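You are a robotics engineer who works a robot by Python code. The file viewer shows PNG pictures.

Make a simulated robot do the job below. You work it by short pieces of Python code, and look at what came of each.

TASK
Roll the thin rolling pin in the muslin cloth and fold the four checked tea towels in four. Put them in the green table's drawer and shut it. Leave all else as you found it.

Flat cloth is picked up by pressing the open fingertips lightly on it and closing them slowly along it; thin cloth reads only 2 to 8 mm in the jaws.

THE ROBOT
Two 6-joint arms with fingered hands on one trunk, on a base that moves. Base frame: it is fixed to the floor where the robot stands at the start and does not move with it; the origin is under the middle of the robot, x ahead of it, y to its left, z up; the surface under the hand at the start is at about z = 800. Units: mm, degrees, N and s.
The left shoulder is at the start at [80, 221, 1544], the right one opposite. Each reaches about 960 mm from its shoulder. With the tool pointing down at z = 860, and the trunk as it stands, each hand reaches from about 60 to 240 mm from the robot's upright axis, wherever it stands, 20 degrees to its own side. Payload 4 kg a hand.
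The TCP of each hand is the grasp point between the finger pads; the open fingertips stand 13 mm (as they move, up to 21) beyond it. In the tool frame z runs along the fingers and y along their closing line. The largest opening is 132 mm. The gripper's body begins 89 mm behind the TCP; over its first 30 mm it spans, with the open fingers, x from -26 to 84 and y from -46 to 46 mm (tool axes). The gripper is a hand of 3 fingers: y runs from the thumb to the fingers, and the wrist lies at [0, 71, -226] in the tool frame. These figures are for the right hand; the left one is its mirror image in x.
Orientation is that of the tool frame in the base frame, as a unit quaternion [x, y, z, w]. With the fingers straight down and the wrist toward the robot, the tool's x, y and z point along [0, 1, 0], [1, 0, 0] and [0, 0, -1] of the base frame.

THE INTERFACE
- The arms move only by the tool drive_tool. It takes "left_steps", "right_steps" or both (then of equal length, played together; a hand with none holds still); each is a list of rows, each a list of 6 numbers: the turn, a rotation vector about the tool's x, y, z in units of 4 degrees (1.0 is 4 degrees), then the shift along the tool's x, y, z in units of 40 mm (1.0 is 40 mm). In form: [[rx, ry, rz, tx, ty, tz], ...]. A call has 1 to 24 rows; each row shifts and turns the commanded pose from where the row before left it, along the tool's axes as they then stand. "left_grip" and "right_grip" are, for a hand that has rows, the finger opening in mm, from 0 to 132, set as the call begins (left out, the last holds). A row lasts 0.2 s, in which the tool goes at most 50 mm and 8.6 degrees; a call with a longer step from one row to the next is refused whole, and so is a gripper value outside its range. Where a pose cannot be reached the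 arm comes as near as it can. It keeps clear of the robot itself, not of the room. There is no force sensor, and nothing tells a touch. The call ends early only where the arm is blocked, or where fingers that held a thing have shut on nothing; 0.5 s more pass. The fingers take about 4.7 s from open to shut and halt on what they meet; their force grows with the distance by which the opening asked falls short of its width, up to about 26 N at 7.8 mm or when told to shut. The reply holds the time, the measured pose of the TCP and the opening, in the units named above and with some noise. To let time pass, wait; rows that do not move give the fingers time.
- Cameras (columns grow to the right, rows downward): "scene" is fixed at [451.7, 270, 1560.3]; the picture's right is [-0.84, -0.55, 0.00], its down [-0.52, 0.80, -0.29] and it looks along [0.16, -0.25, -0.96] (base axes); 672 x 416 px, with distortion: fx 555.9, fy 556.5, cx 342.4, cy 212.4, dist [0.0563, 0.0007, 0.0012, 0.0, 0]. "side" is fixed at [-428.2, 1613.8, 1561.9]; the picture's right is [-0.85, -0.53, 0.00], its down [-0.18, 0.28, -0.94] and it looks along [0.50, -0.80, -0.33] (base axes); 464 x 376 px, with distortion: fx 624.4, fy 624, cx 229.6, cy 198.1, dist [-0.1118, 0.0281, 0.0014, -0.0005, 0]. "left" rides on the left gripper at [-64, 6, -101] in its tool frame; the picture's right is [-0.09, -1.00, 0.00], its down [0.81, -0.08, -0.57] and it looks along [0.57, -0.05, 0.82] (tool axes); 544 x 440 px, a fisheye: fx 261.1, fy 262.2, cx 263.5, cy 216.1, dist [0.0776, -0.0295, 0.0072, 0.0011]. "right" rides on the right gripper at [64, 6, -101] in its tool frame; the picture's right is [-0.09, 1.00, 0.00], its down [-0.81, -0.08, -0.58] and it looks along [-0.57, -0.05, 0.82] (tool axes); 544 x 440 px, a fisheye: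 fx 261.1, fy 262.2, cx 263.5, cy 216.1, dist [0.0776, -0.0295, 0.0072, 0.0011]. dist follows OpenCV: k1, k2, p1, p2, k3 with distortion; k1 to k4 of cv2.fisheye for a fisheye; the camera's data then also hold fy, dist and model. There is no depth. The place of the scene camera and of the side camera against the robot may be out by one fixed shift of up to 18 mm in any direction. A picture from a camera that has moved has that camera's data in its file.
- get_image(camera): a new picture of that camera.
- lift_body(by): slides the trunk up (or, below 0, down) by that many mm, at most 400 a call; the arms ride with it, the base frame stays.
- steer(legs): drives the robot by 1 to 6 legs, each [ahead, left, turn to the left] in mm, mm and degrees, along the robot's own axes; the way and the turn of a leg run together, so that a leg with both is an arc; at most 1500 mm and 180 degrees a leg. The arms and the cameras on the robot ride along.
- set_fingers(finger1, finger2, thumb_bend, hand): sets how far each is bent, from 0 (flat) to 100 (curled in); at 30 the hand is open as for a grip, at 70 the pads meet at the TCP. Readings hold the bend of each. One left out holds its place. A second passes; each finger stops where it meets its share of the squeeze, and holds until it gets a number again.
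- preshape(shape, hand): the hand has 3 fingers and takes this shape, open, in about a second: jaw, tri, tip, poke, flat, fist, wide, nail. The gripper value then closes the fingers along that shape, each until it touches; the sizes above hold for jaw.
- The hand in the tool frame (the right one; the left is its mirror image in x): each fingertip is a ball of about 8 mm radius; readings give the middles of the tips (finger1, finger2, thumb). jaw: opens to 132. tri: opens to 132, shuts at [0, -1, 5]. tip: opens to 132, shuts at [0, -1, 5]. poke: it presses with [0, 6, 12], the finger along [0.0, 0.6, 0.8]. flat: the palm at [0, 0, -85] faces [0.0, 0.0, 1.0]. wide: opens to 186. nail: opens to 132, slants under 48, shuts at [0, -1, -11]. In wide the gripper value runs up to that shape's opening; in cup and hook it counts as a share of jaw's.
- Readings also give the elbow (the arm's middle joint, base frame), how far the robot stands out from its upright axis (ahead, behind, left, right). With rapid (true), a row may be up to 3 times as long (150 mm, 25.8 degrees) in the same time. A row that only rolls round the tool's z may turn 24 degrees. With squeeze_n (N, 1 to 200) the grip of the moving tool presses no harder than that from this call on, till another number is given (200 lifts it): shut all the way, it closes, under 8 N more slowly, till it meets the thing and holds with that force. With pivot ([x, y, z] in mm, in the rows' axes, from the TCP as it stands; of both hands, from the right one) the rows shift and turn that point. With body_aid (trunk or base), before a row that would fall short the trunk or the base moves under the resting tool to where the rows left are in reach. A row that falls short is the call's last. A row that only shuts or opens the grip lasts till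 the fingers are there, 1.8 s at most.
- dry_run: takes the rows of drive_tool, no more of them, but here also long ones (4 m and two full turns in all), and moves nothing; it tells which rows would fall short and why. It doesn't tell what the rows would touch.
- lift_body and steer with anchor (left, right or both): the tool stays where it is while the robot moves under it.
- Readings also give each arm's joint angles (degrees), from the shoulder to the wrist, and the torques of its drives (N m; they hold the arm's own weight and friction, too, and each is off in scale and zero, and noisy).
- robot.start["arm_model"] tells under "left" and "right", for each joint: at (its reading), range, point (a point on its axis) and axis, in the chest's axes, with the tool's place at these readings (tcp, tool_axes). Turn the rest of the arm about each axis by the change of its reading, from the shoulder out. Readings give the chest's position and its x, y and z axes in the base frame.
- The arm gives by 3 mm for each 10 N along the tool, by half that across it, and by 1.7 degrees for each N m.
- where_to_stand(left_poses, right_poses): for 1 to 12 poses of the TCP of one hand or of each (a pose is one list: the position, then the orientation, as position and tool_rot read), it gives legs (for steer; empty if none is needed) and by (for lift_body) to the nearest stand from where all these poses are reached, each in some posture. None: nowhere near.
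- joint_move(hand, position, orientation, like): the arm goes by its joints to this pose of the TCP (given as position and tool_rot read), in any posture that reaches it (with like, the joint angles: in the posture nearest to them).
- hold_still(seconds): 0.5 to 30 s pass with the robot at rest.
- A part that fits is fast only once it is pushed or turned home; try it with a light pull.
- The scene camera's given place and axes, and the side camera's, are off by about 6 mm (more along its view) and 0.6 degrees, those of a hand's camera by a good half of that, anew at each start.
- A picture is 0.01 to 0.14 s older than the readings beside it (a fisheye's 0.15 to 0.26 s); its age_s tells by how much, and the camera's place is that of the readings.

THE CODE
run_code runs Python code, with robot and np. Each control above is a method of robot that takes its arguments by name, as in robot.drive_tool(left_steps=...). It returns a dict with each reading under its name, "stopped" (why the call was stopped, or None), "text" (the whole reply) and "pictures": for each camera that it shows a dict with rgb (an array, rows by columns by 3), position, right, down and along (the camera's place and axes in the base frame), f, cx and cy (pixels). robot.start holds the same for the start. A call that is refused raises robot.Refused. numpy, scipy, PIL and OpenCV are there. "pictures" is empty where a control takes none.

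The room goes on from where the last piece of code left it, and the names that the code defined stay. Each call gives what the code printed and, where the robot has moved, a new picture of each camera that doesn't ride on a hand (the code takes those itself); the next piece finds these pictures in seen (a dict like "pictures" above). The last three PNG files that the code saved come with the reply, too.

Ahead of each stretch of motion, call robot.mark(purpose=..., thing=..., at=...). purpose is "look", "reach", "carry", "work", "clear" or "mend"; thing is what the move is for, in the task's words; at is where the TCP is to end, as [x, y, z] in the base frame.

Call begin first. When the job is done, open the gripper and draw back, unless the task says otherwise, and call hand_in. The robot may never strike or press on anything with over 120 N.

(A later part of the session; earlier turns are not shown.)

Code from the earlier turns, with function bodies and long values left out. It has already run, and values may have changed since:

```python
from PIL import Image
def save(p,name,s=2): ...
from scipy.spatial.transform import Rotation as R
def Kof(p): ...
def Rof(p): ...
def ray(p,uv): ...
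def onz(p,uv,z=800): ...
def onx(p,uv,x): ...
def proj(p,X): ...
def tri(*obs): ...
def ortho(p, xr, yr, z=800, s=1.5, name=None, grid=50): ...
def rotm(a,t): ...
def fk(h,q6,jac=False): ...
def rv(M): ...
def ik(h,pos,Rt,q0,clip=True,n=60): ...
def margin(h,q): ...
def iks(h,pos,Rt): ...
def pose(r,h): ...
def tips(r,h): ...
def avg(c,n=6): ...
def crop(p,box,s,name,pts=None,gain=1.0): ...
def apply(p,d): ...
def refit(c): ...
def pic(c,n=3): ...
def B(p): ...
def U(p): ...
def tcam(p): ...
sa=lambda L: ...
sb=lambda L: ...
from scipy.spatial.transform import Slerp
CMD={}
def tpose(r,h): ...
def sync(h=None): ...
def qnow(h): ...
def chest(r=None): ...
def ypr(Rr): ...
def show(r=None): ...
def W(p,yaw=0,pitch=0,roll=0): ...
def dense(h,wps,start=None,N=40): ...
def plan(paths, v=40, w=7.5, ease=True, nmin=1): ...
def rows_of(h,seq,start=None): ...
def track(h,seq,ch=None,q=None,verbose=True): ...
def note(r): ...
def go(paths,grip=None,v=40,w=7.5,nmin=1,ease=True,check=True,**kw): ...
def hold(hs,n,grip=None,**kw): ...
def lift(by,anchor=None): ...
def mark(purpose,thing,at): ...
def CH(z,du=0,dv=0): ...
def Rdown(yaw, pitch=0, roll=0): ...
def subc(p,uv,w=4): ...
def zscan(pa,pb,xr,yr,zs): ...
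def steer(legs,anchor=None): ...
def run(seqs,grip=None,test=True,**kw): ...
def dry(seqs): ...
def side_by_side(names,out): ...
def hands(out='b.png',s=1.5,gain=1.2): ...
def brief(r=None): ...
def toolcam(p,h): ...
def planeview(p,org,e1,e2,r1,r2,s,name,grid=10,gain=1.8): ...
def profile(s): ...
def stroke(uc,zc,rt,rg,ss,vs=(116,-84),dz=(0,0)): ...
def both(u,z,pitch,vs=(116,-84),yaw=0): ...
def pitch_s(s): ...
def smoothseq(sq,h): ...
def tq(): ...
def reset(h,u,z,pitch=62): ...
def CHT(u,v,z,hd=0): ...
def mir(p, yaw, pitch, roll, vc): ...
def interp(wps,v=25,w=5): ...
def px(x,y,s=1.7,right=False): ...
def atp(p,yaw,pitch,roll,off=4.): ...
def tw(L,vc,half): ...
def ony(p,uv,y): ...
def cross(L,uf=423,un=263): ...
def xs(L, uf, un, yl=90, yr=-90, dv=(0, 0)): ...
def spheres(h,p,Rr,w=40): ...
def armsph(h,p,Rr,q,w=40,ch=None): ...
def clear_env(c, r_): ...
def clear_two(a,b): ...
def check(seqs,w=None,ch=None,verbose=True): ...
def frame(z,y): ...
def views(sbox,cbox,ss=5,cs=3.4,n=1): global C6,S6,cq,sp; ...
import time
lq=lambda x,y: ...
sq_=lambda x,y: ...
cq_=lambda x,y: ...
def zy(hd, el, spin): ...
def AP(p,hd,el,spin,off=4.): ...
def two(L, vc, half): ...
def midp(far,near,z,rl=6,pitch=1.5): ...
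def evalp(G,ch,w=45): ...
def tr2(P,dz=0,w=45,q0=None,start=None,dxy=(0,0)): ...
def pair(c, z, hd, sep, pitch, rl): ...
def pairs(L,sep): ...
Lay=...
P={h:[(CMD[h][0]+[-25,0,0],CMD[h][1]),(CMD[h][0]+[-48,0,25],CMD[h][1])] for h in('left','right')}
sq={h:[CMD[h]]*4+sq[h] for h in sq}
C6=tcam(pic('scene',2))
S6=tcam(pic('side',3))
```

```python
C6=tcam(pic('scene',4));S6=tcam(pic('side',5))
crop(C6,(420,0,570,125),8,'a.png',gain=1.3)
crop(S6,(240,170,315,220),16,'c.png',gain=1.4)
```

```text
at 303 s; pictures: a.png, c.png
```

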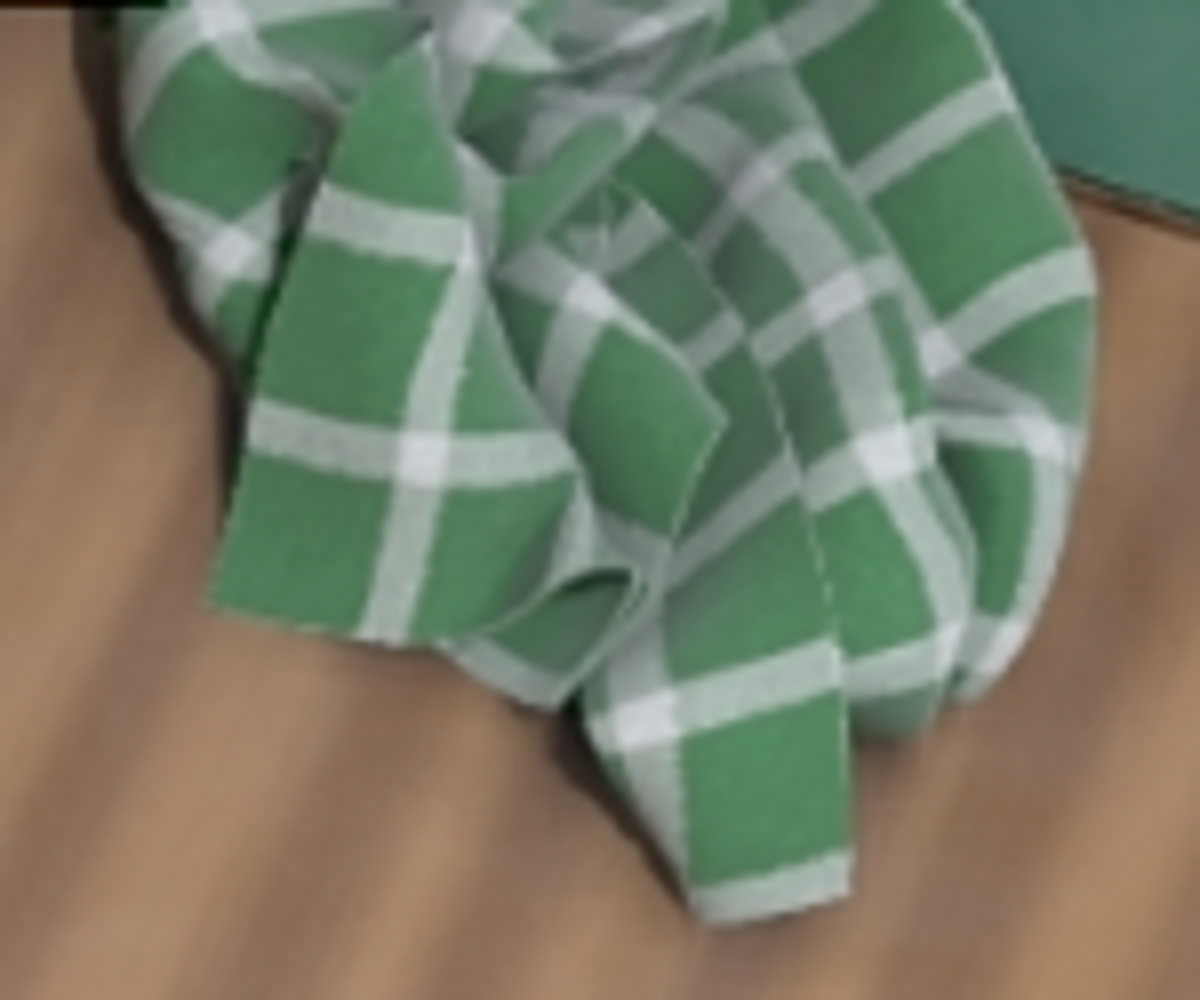

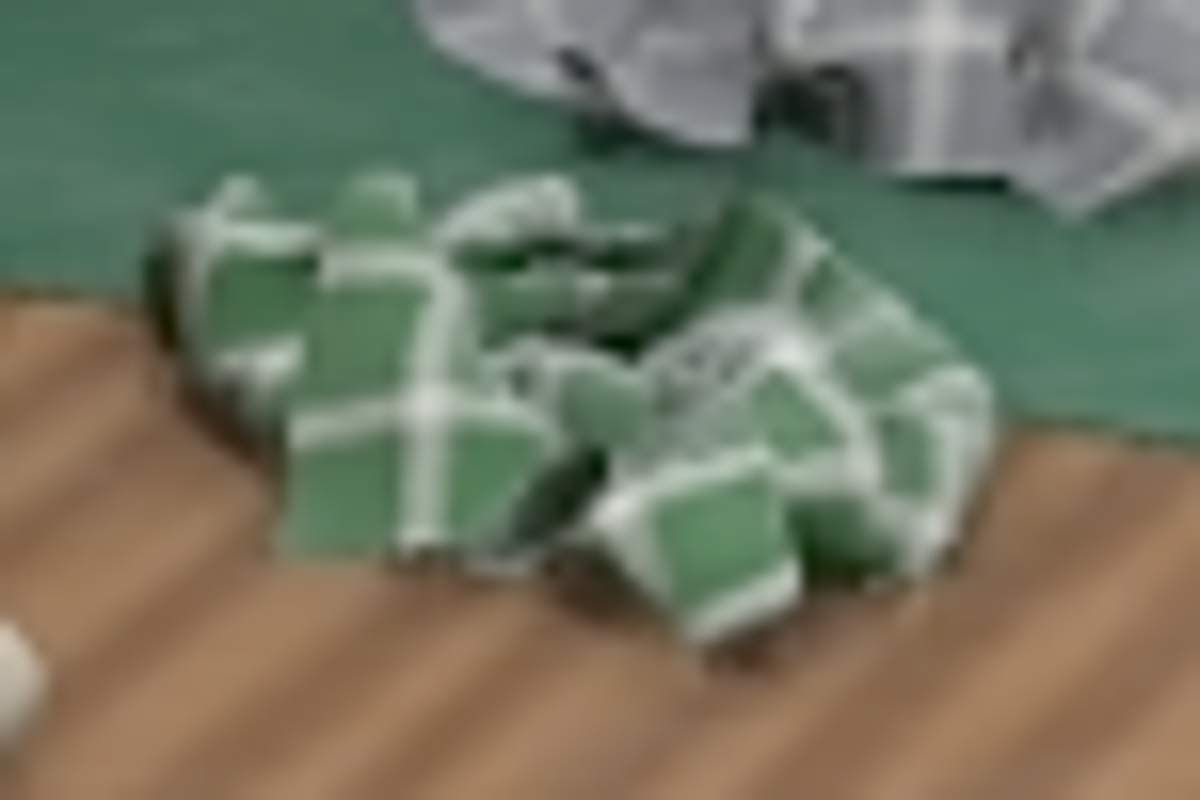

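```python
cg=lambda x,y:(420+x/8-.5,y/8-.5); sg=lambda x,y:(240+x/16-.5,170+y/16-.5)
for n,c,s in [('P2',(852,893),(803,592)),('P2 stripe end',(705,925),(695,642)),('P2 x',(645,715),(625,500)),('P2 edge1',(835,660),(765,458)),('P1',(208,603),(278,557)),('P1 x',(422,458),(428,400)),('P1 e1',(385,642),(420,548)),('P1 e2',(250,420),(293,432)),('P1 e3',(320,205),(322,265)),('P1 top',(430,35),(395,178)),('x2',(885,455),(785,352))]:
    print(n,tri((C6,cg(*c)),(S6,sg(*s))))
ortho(C6,(360,640),(-480,-240),820,4,'a.png',grid=20)
```

```text
P2 (array([ 398.3, -274.7,  817.7]), [0.6, 0.6])
P2 stripe end (array([ 419.3, -265.1,  806.5]), [0.7, 0.7])
P2 x (array([ 444. , -288.6,  827.3]), [1.5, 1.5])
P2 edge1 (array([ 417.6, -307.1,  834.8]), [0.8, 0.8])
P1 (array([ 525.7, -296.2,  800. ]), [1.5, 1.5])
P1 x (array([ 499. , -318.4,  833.2]), [1.3, 1.3])
P1 e1 (array([ 492.6, -297.1,  806.6]), [1.0, 1.0])
P1 e2 (array([ 531.5, -322.5,  820. ]), [1.1, 1.1])
P1 e3 (array([ 534. , -347.5,  851.3]), [0.8, 0.8])
P1 top (array([ 527.7, -379.3,  863.1]), [0.5, 0.5])
x2 (array([ 423.9, -341. ,  847.5]), [0.9, 0.9])
at 303 s; pictures: a.png
```

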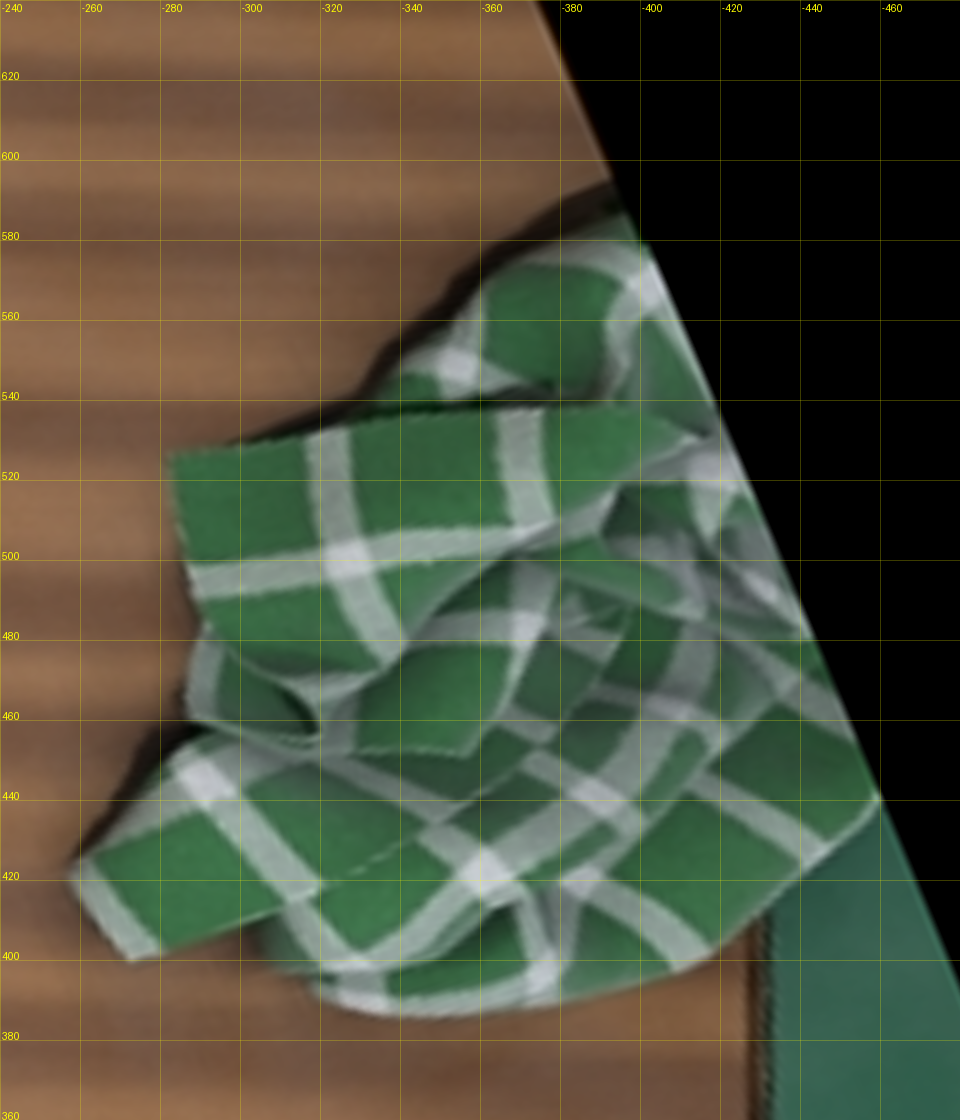

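```python
Pg=np.array([419.,-285,827])
mark('reach','green tea towel',Pg)
steer([[-30,-258,0]])
g=AP(Pg,8,-46,-18)
def tips(h,pose,w):
    c,r_=spheres(h,*pose,w);return c[[0,1,2,5,8]].round(0)
print(tips('right',g,36))
dirh=np.array([np.cos(np.radians(15)),np.sin(np.radians(15)),0])
pre=(g[0]-55*dirh+[0,0,12],g[1])
PL=[AP((200,-110,915),-15,-35,0),AP((290,-60,1000),-30,-25,-30)]
PR=[AP((220,-318,890),8,-40,-6),pre]
sq=plan({'left':PL,'right':PR},36,7.5,True,1);check(sq,{'left':40,'right':36});print(dry(sq))
```

```text
[[ 432. -264.  841.]
 [ 440. -285.  846.]
 [ 403. -295.  810.]
 [ 377. -304.  818.]
 [ 351. -312.  826.]]
{'left': {'err': 0.1, 'marg': 28, 'step': 18, 'env': 80, 'qend': [21, -24, 108, 34, -83, -37]}, 'right': {'err': 0.1, 'marg': 37, 'step': 14, 'env': 12, 'qend': [-29, 1, 68, -14, -68, 12]}, 'two': 40}
[]
at 306 s; pictures: scene, side
```

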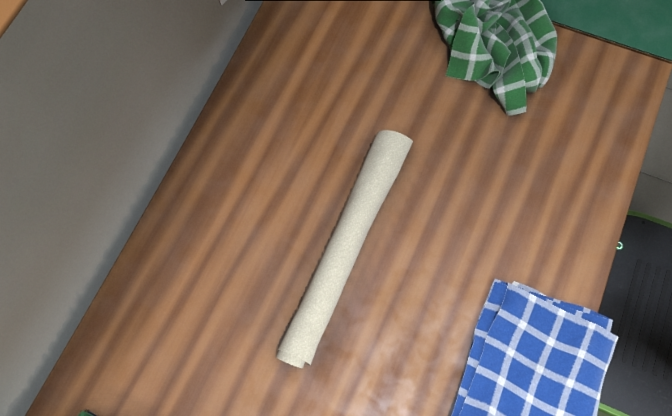

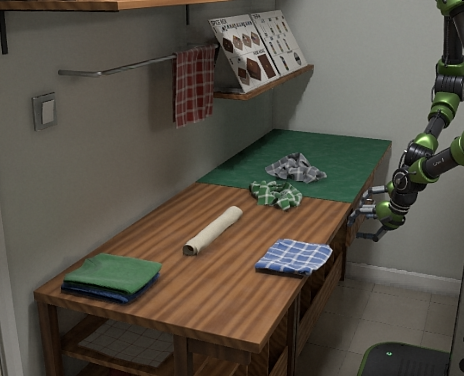

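```python
sq=plan({'right':PR},36,7.5,True,1);check(sq,{'right':36})
run(sq,{'right':36})
R7=tcam(pic('right',2));crop(R7,(0,0,544,440),2,'a.png',gain=1.4)
print(proj(R7,[[398.3,-274.7,817.7],[417.6,-307.1,834.8],[419.3,-265.1,806.5]])*2)
```

```text
{'right': {'err': 0.1, 'marg': 37, 'step': 14, 'env': 12, 'qend': [-29, 1, 68, -14, -68, 12]}, 'two': 47}
[[575.8 282.8]
 [614.  402.1]
 [599.2 246.9]]
at 308 s; pictures: scene, side, a.png
```

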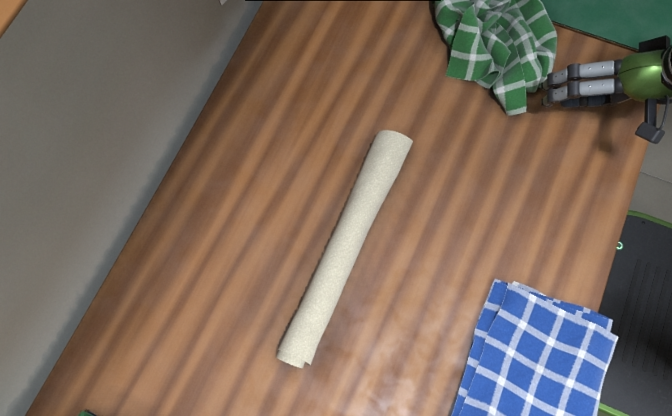

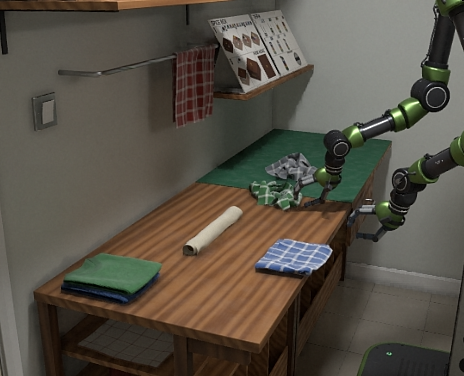

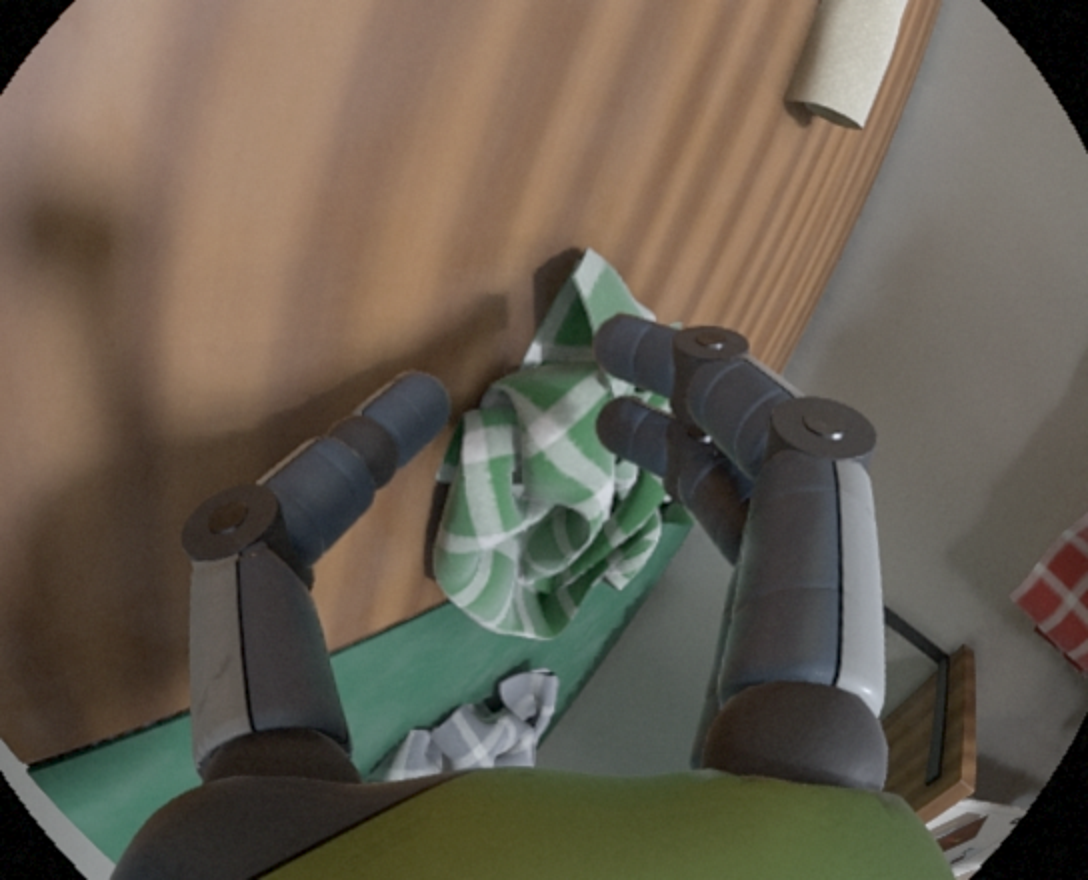

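```python
print(tri((C6,cg(852,893)),(S6,sg(803,592)),(R7,(570/2-.5,274/2-.5))), onz(R7,(527/2,360/2),804))
g=AP(Pg+[-1,1,1.5],8,-46,-18)
sq=plan({'right':[(g[0]-25*dirh+[0,0,1],g[1]),g]},16,7.5,True,1);check(sq,{'right':36})
run(sq);brief()
R8=tcam(pic('right',1));crop(R8,(100,60,444,340),2.5,'l.png',gain=1.4)
hold(['right'],1,{'right':0});brief()
R7=tcam(pic('right',1));crop(R7,(100,60,444,340),2.5,'r.png',gain=1.4);side_by_side(['l.png','r.png'],'b.png')
C6=tcam(pic('scene',2));crop(C6,(420,0,620,150),6,'c.png',gain=1.3)
```

```text
(array([ 397.8, -274. ,  816.8]), [1.3, 1.4, 2.2]) [[ 407.  -307.7  804. ]]
{'right': {'err': 0.3, 'marg': 48, 'step': 4, 'env': 1, 'qend': [-27, 11, 53, -14, -63, 12]}, 'two': 171}
L cmd z 852.4 err [ 0.7  1.8 -0.6] aerr [-0.2  0.1 -0. ] w 28.1 tipz [867.9 866.1 830.1] tq [-6.41, 3.26, 0.37]
R cmd z 831.4 err [-0.1  1.8 -0.4] aerr [-0.   0.2  0.2] w 36.9 tipz [842.4 846.9 810.4] tq [11.46, 5.59, 0.27]
L cmd z 852.4 err [ 0.7  1.8 -0.6] aerr [-0.2  0.1 -0.1] w 28.1 tipz [867.9 866.1 830.1] tq [-5.76, 3.4, 0.41]
R cmd z 831.4 err [-0.2  1.8 -0.2] aerr [-0.   0.2  0.2] w 0.0 tipz [828.3 830.4 824.8] tq [12.24, 6.01, 0.48]
at 313 s; pictures: scene, side, b.png, c.png
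```

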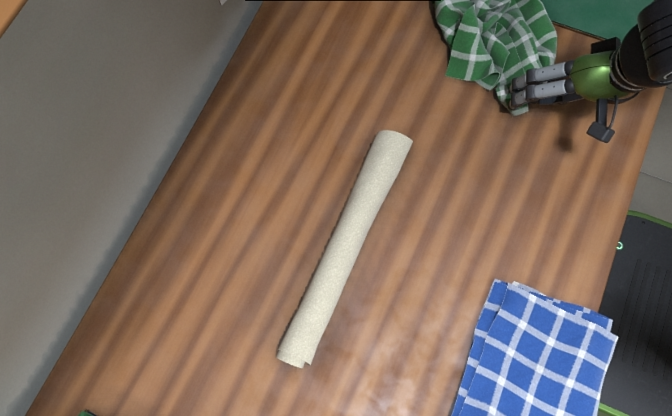

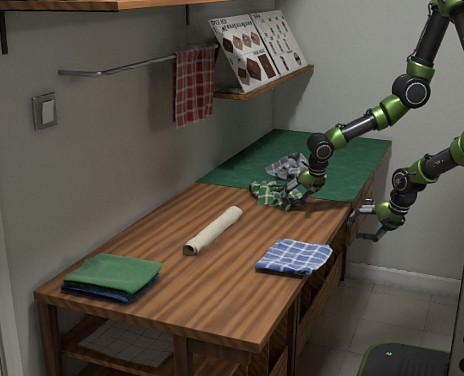

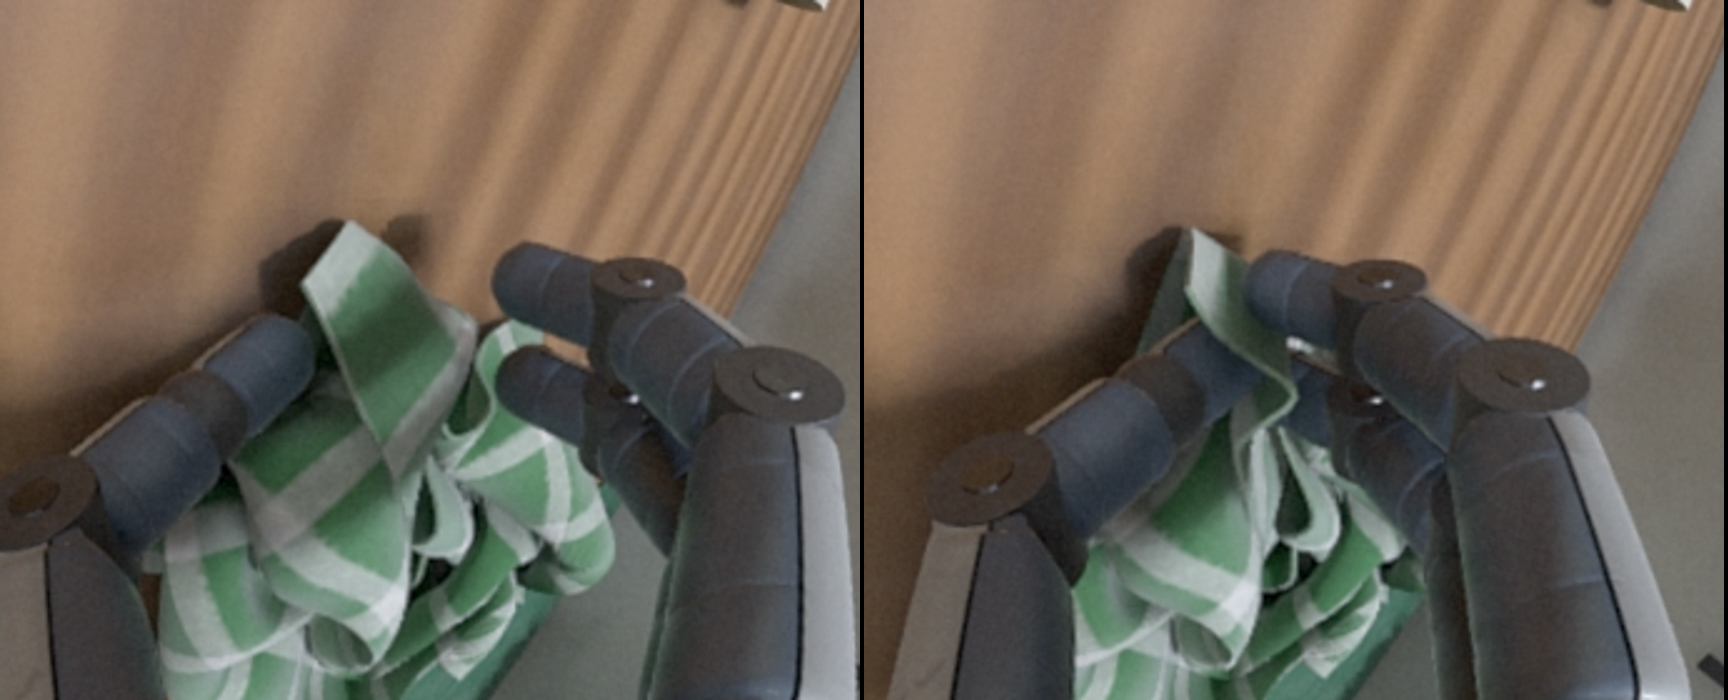

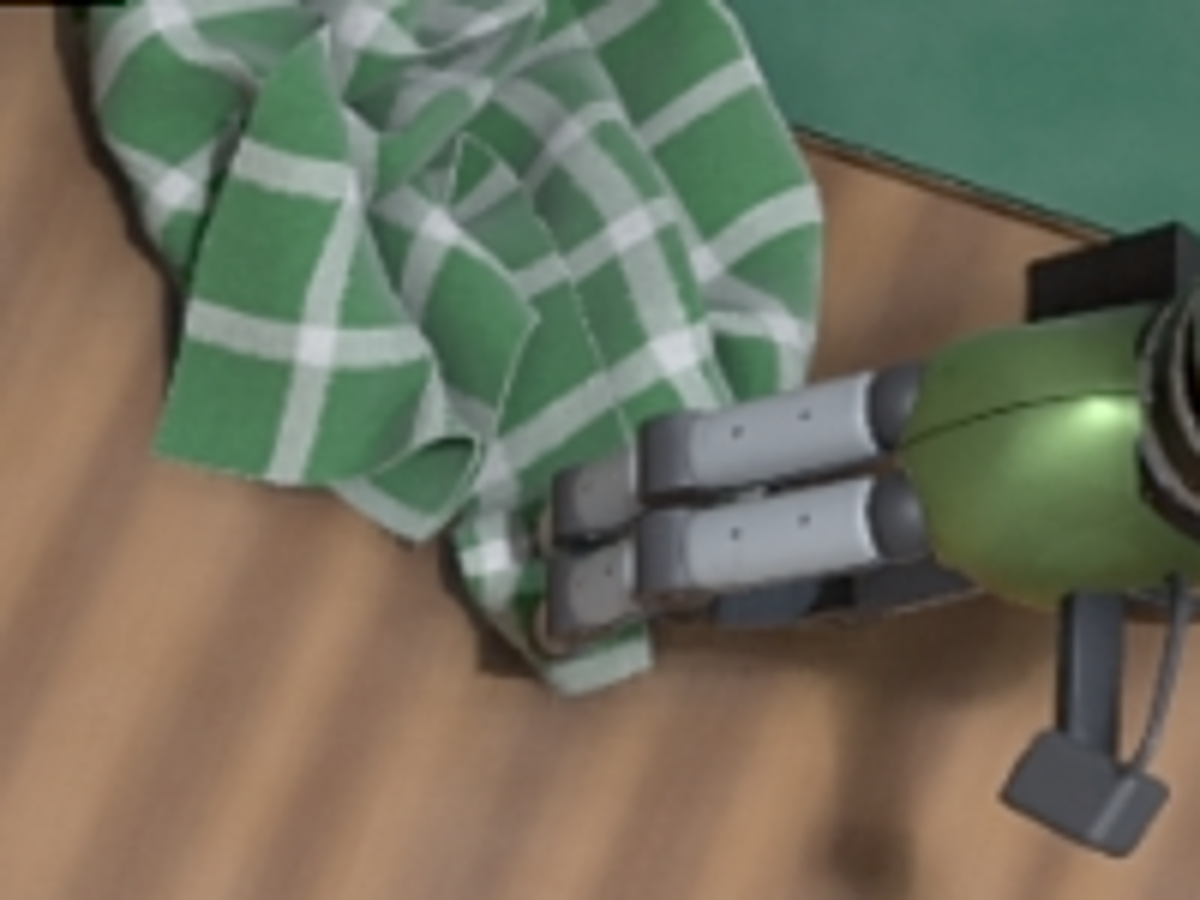

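```python
PR=[AP((425,-295,930),10,-42,-12),AP((450,-310,1150),14,-22,-4),AP((470,-290,1420),16,3,0)]
PL=[AP((175,-75,900),-12,-33,-8),AP((255,-70,1010),-28,-20,-40),AP((310,-110,1140),-42,-3,-80)]
sq=plan({'left':PL,'right':PR},40,7.5,True,1);check(sq,{'left':40,'right':0});print(len(sq['left']))
mark('carry','green tea towel',PR[-1][0])
run(sq,{'left':40})
time.sleep(2.2)
L7,R7=hands()
views((215,0,375,240),(372,0,672,300),ss=4,cs=3.2,n=3)
```

```text
{'left': {'err': 0.3, 'marg': 9, 'step': 17, 'env': 84, 'qend': [25, -17, 105, 80, -106, -11]}, 'right': {'err': 0.2, 'marg': 10, 'step': 11, 'env': 34, 'qend': [-19, 8, 137, -2, -92, 2]}, 'two': 190}
17
Traceback (most recent call last):
  File "code118", line 5, in <module>
    run(sq,{'left':40})
    ~~~^^^^^^^^^^^^^^^^
  File "code17", line 11, in run
    if bad:raise RuntimeError(str(bad))
           ^^^^^^^^^^^^^^^^^^^^^^^^^^^^
RuntimeError: [('left hand would fall short', "row 6, 7, 8, 9, 10, 11, 12 (row 6: the arm would meet the robot's body; short by 13.0 mm and 3.0 degrees; another posture of the arm reaches the last pose; with body_aid the robot looks for a place from which the rows are in reach)")]
at 313 s; pictures: scene, side
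```

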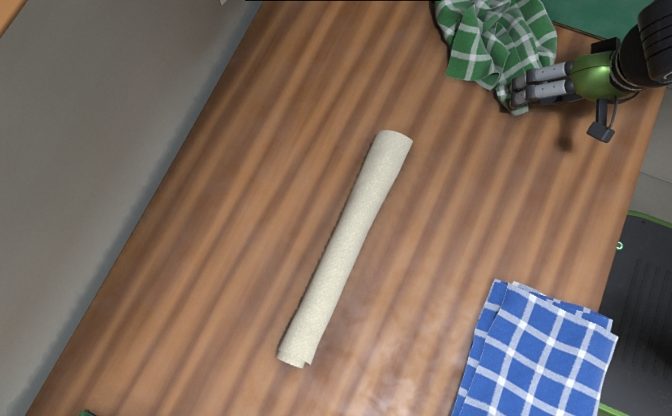

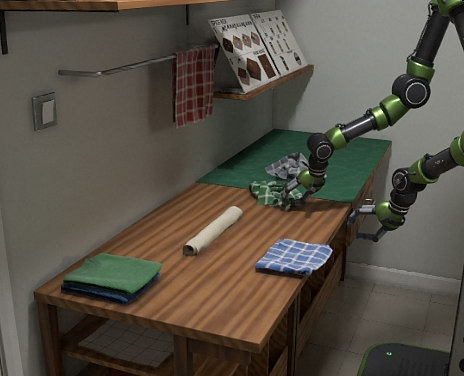

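```python
PR=[AP((425,-300,930),10,-42,-12),AP((455,-330,1150),14,-22,-4),AP((480,-310,1420),16,3,0)]
PL=[AP((200,-100,900),-10,-33,-5),AP((285,-125,1010),-20,-20,-35),AP((335,-150,1140),-36,-3,-80)]
sq=plan({'left':PL,'right':PR},40,7.5,True,1);check(sq,{'left':40,'right':0});print(len(sq['left']))
mark('carry','green tea towel',PR[-1][0])
run(sq,{'left':40})
time.sleep(2.2)
L7,R7=hands()
views((215,0,375,240),(372,0,672,300),ss=4,cs=3.2,n=3)
```

```text
{'left': {'err': 0.2, 'marg': 26, 'step': 8, 'env': 70, 'qend': [13, -20, 107, 81, -89, -8]}, 'right': {'err': 0.2, 'marg': 10, 'step': 11, 'env': 34, 'qend': [-15, 8, 137, 1, -92, 0]}, 'two': 164}
17
at 325 s; pictures: scene, side, b.png, c.png
```

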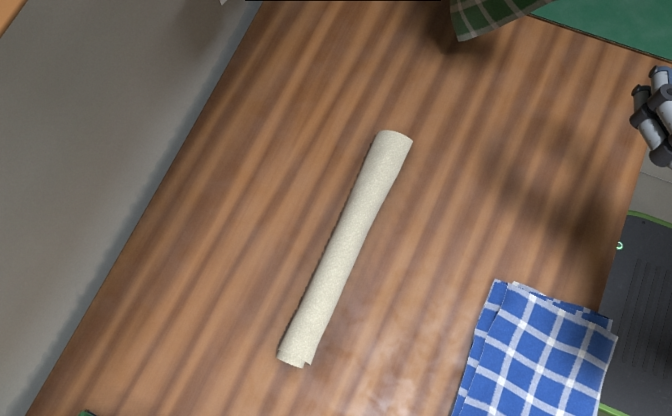

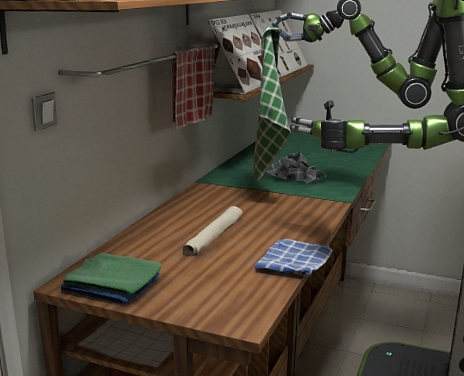

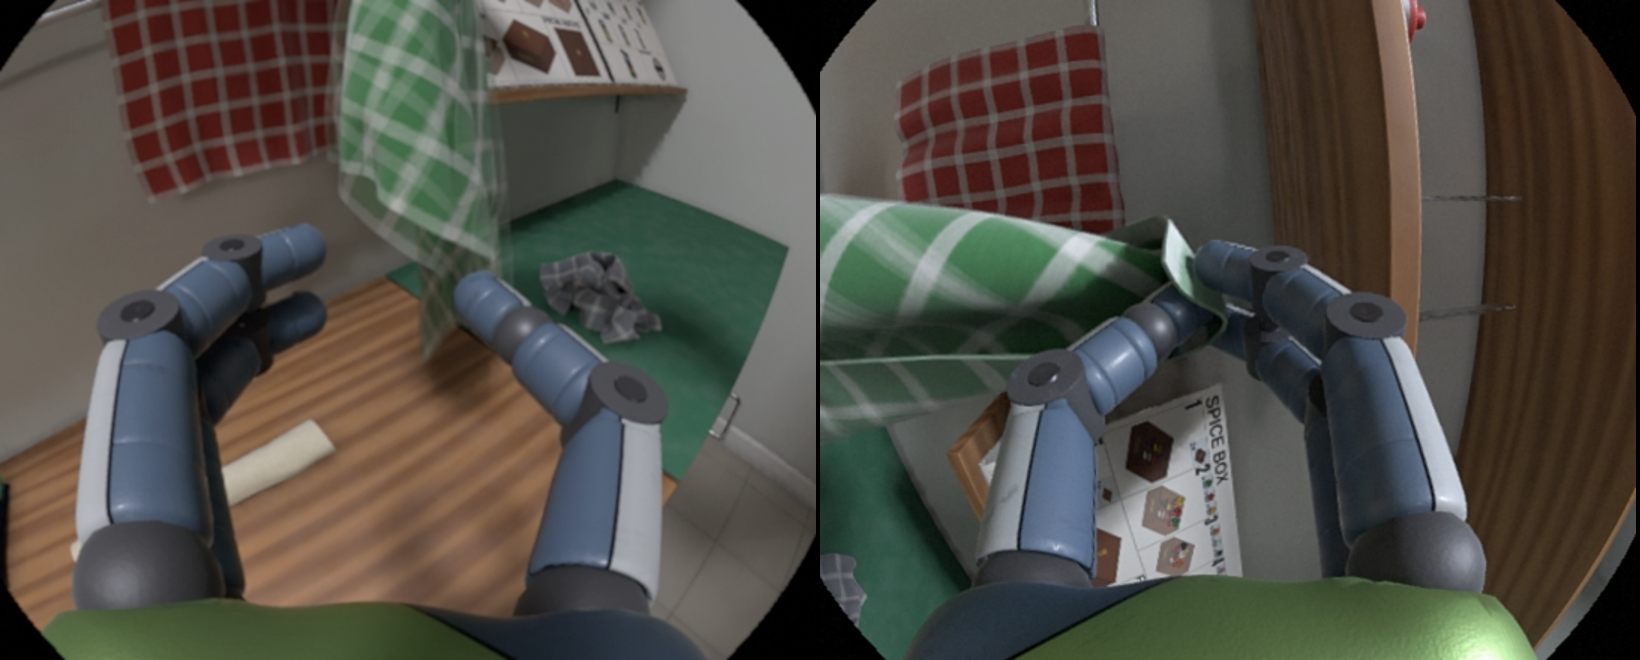

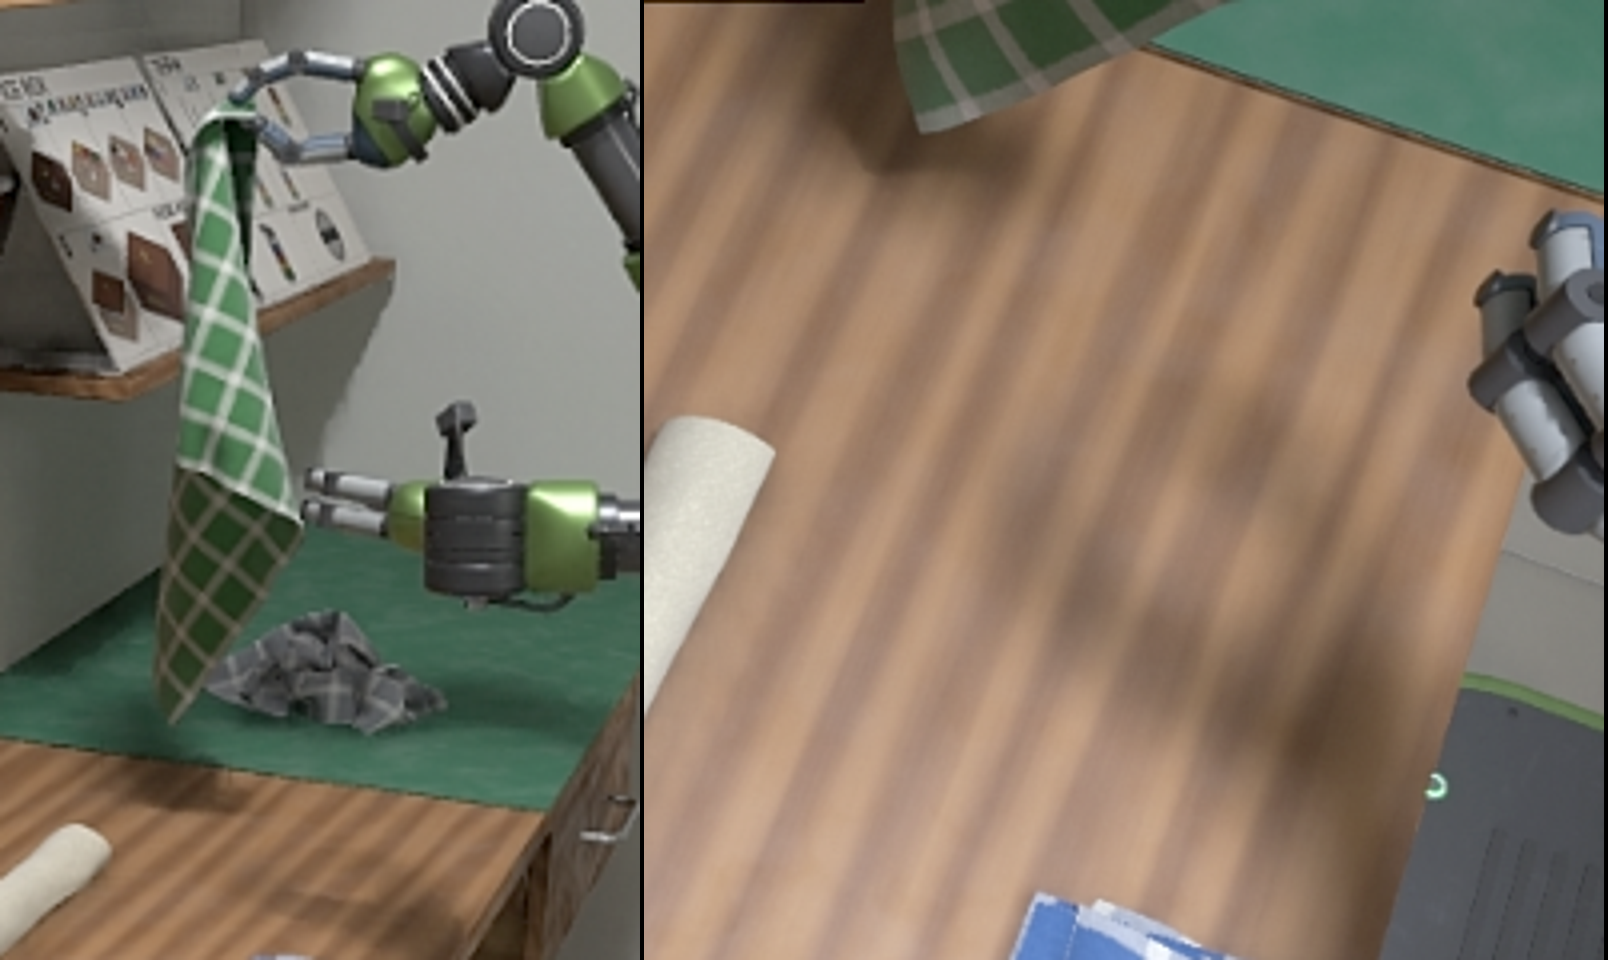

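```python
L7=tcam(pic('left',2));R7=tcam(pic('right',2));S6=tcam(pic('side',4))
a=np.array(crop(L7,(190,0,390,250),4,None,gain=1.5));b=np.array(crop(S6,(245,15,310,182),6,None,gain=1.6))[:1000];c=np.array(crop(R7,(0,100,300,330),2.2,None,gain=1.5))
Image.fromarray(np.concatenate([a,b,np.pad(c,((0,1000-len(c)),(0,0),(0,0)))],1)).save('c.png')
```

```text
at 325 s; pictures: c.png
```

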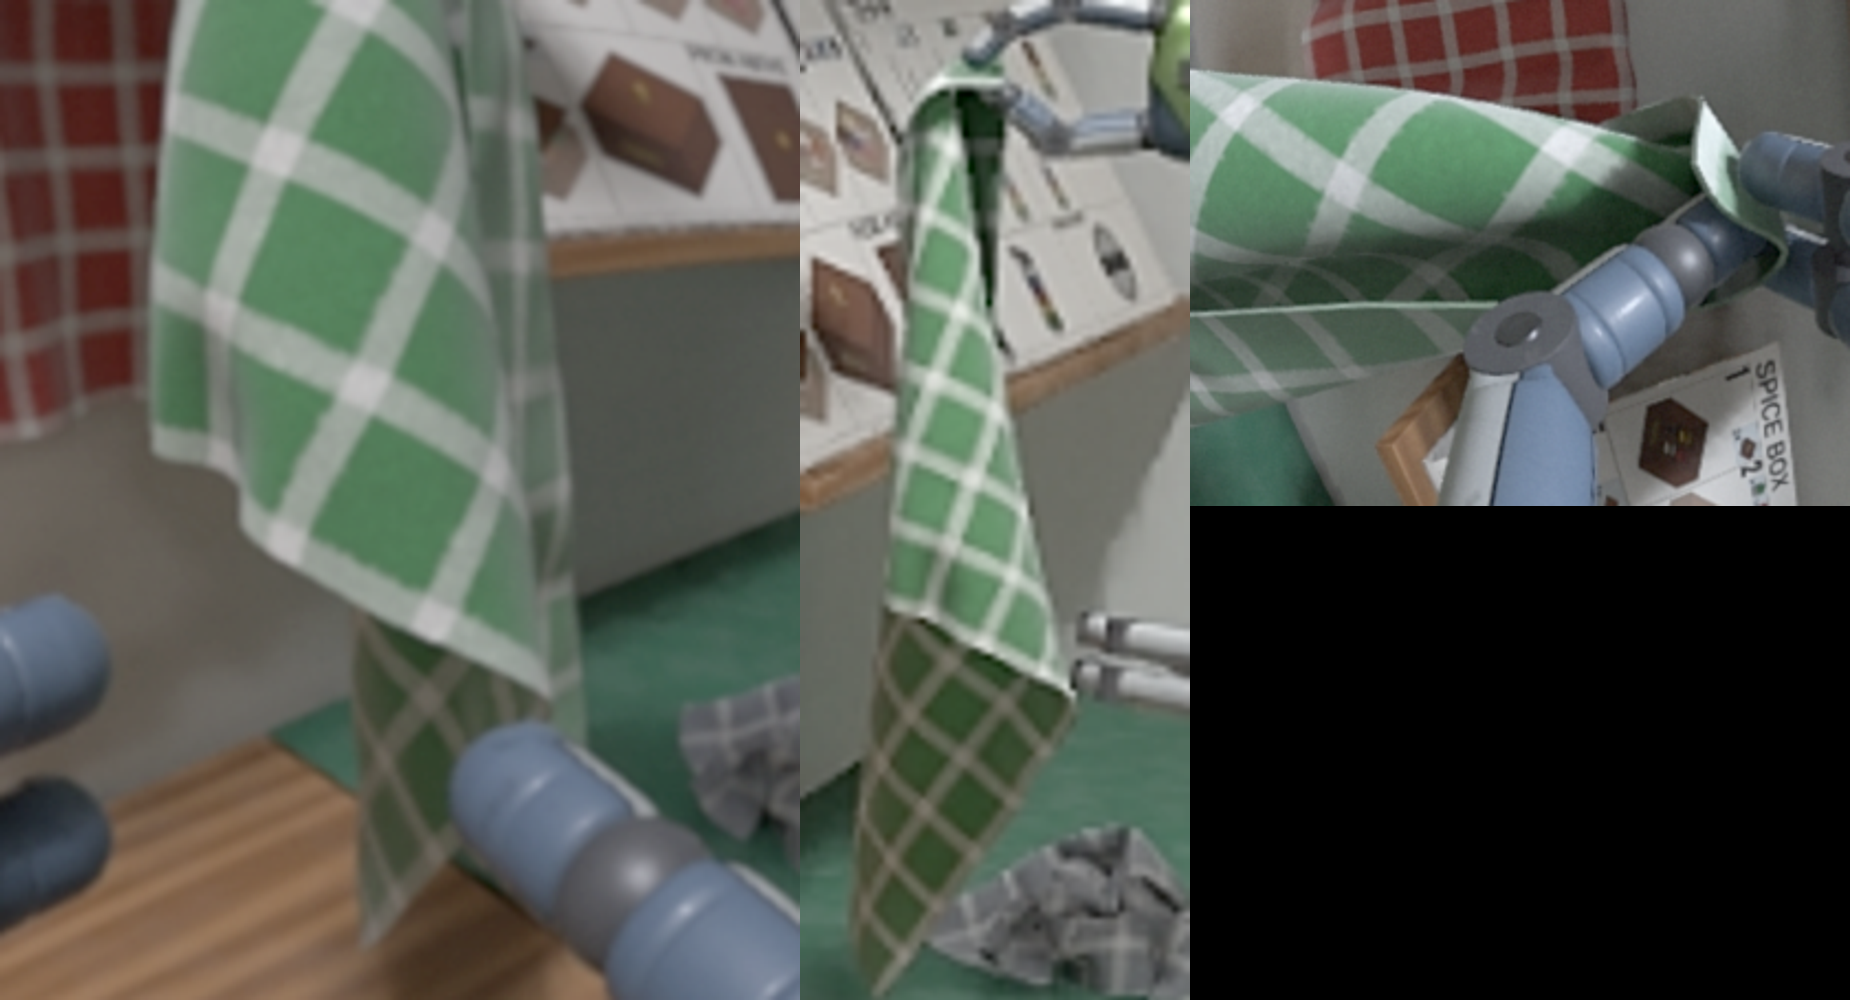

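```python
lq=lambda x,y:(190+x/4-.5,y/4-.5); sq_=lambda x,y:(245+(x-800)/6-.5,15+y/6-.5)
for n,l,s in [('fold',(548,690),(1073,692)),('e3',(435,622),(990,642)),('e2',(287,538),(935,612)),('e?',(222,455),(905,607)),('end',(155,452),(888,605)),('x23',(365,382),(950,545)),('x33',(497,472),(1012,578)),('x24',(430,242),(972,475)),('x13',(220,320),(897,530)),('x14',(280,152),(905,450)),('tip',(365,945),(875,993))]:
    print(n,tri((L7,lq(*l)),(S6,sq_(*s))))
a=np.array(crop(S6,(250,70,300,150),12,None,gain=1.6));b=np.array(crop(L7,(210,0,350,160),6,None,gain=1.5))
Image.fromarray(np.concatenate([a,b],1)).save('c.png');show()
```

```text
fold (array([ 403. , -266.9, 1085.2]), [3.2, 3.2])
e3 (array([ 446.3, -265.1, 1100. ]), [13.3, 13.3])
e2 (array([ 473.9, -241.6, 1120.7]), [10.4, 10.4])
e? (array([ 492.8, -237.3, 1131.7]), [1.2, 1.2])
end (array([ 496.4, -219.2, 1136.3]), [0.9, 0.9])
x23 (array([ 481.1, -278.8, 1152.3]), [8.2, 8.2])
x33 (array([ 447.4, -293.6, 1132.2]), [10.2, 10.2])
x24 (array([ 480. , -305.8, 1187.5]), [7.6, 7.6])
x13 (array([ 502.2, -247.8, 1168.7]), [4.0, 4.0])
x14 (array([ 509.2, -277.3, 1209.5]), [2.0, 2.0])
tip (array([ 528.2, -302.4,  888.7]), [0.3, 0.3])
L pos [ 333.4 -145.8 1139.7] err [ 1.6  1.9 -0.5] aerr [ 0.1  0.1 -0. ] w 39.6 q [ 14. -20. 107.  81. -89.  -9.] tips [[-12.6, 28.2, 5.0], [12.3, 27.9, 4.0], [0.1, -28.9, 4.0]]
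R pos [ 476.8 -308.9 1419.1] err [ 0.6  2.2 -0.7] aerr [-0.1  0.1  0.1] w 0.0 q [-16.   8. 137.   0. -92.  -0.] tips [[12.1, 4.2, 4.3], [-11.5, 0.6, 5.1], [0.3, -5.8, 3.5]]
t 317.1 chest [-127.  -237.5 1584.8] base [-87.0, -255.8, 9.9] stopped None
at 325 s; pictures: c.png
```

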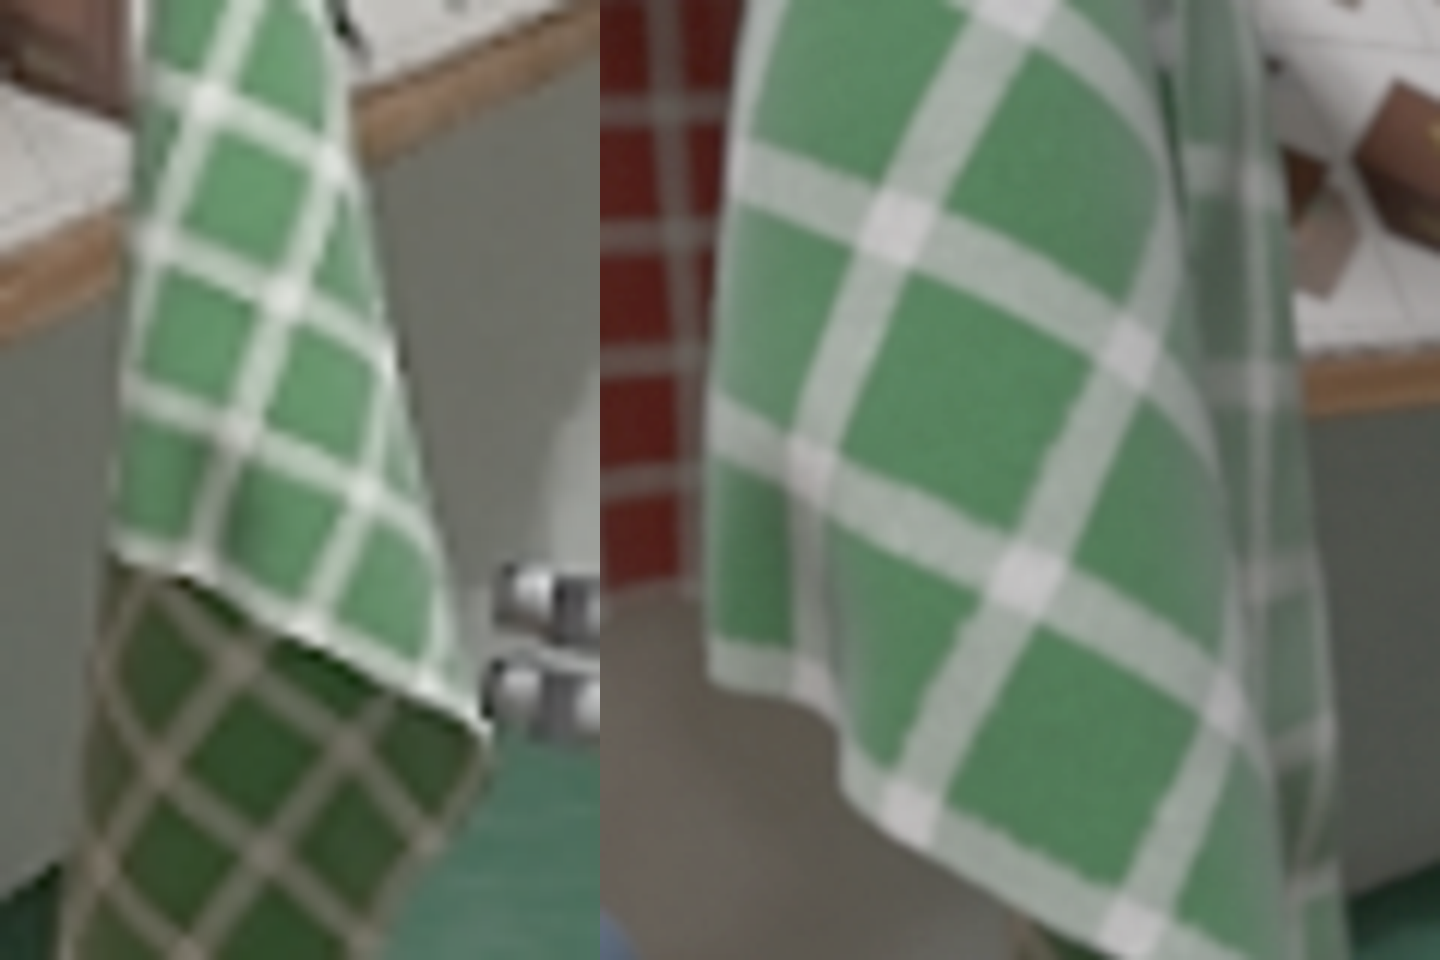

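```python
cp0,cR0=chest()
def tr1(h,wp,w=0,ch=None,q0=None,start=None):
    wp=[start or CMD[h]]+wp;sq=[]
    for a,b in zip(wp[:-1],wp[1:]):
        sl=Slerp([0,1],R.from_matrix([a[1],b[1]]));sq+=[(a[0]+(b[0]-a[0])*t,sl(t).as_matrix()) for t in np.linspace(0,1,7)[1:]]
    Qs,E,Wp=track(h,sq,ch,q=q0,verbose=False);S=[armsph(h,*p,q,w,ch) for p,q in zip(sq,Qs)]
    return round(float(E.max()),1),[round(margin(h,q)) for q in Qs[2::3]],Qs[-1].round().astype(int).tolist(),round(float(min(clear_env(*s) for s in S))),Wp[-1,1].round().tolist()
for e in (-15,-30,-45):
  for sp_ in (0,-25):
    for H in (130,160):
        wp=[AP((450,-270,1420),55,-3,0),AP((400,-240,1410),95,e/2,sp_/2),AP((350,-240,1400),H,e,sp_)]
        print(e,sp_,H,tr1('right',wp))
```

```text
-15 0 130 (158.5, [12, 6, 0, 0, 0, 0], [-4, 41, 96, 56, -115, -81], 17, [483.0, -418.0, 1550.0])
-15 0 160 (187.2, [12, 6, 0, 0, 0, 0], [-12, 54, 72, 39, -115, -117], -42, [557.0, -325.0, 1565.0])
-15 -25 130 (76.2, [12, 6, 1, 0, 0, 0], [-4, 36, 101, 56, -115, -100], 39, [460.0, -421.0, 1526.0])
-15 -25 160 (122.6, [12, 6, 1, 0, 0, 0], [-11, 48, 78, 54, -115, -126], -35, [541.0, -347.0, 1535.0])
-30 0 130 (198.1, [12, 6, 0, 0, 0, 0], [-8, 45, 103, 40, -115, -87], 57, [449.0, -391.0, 1616.0])
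-30 0 160 (193.7, [12, 6, 0, 0, 0, 0], [-15, 53, 84, 25, -115, -124], 15, [511.0, -307.0, 1620.0])
-30 -25 130 (109.8, [12, 6, 0, 0, 0, 0], [-7, 39, 107, 42, -115, -106], 72, [433.0, -395.0, 1583.0])
-30 -25 160 (129.5, [12, 6, 0, 0, 0, 0], [-13, 48, 88, 42, -115, -132], 17, [502.0, -333.0, 1589.0])
-45 0 130 (237.0, [12, 6, 0, 0, 0, 0], [-14, 49, 110, 14, -115, -103], 86, [400.0, -344.0, 1675.0])
-45 0 160 (193.8, [12, 6, 0, 0, 0, 0], [-19, 53, 95, 7, -115, -135], 62, [454.0, -283.0, 1658.0])
-45 -25 130 (141.8, [12, 6, 0, 0, 0, 0], [-13, 43, 113, 23, -115, -116], 87, [397.0, -357.0, 1630.0])
-45 -25 160 (134.3, [12, 6, 0, 0, 0, 0], [-16, 48, 99, 28, -115, -140], 66, [451.0, -315.0, 1629.0])
at 325 s; pictures: none, as the robot has not moved
```

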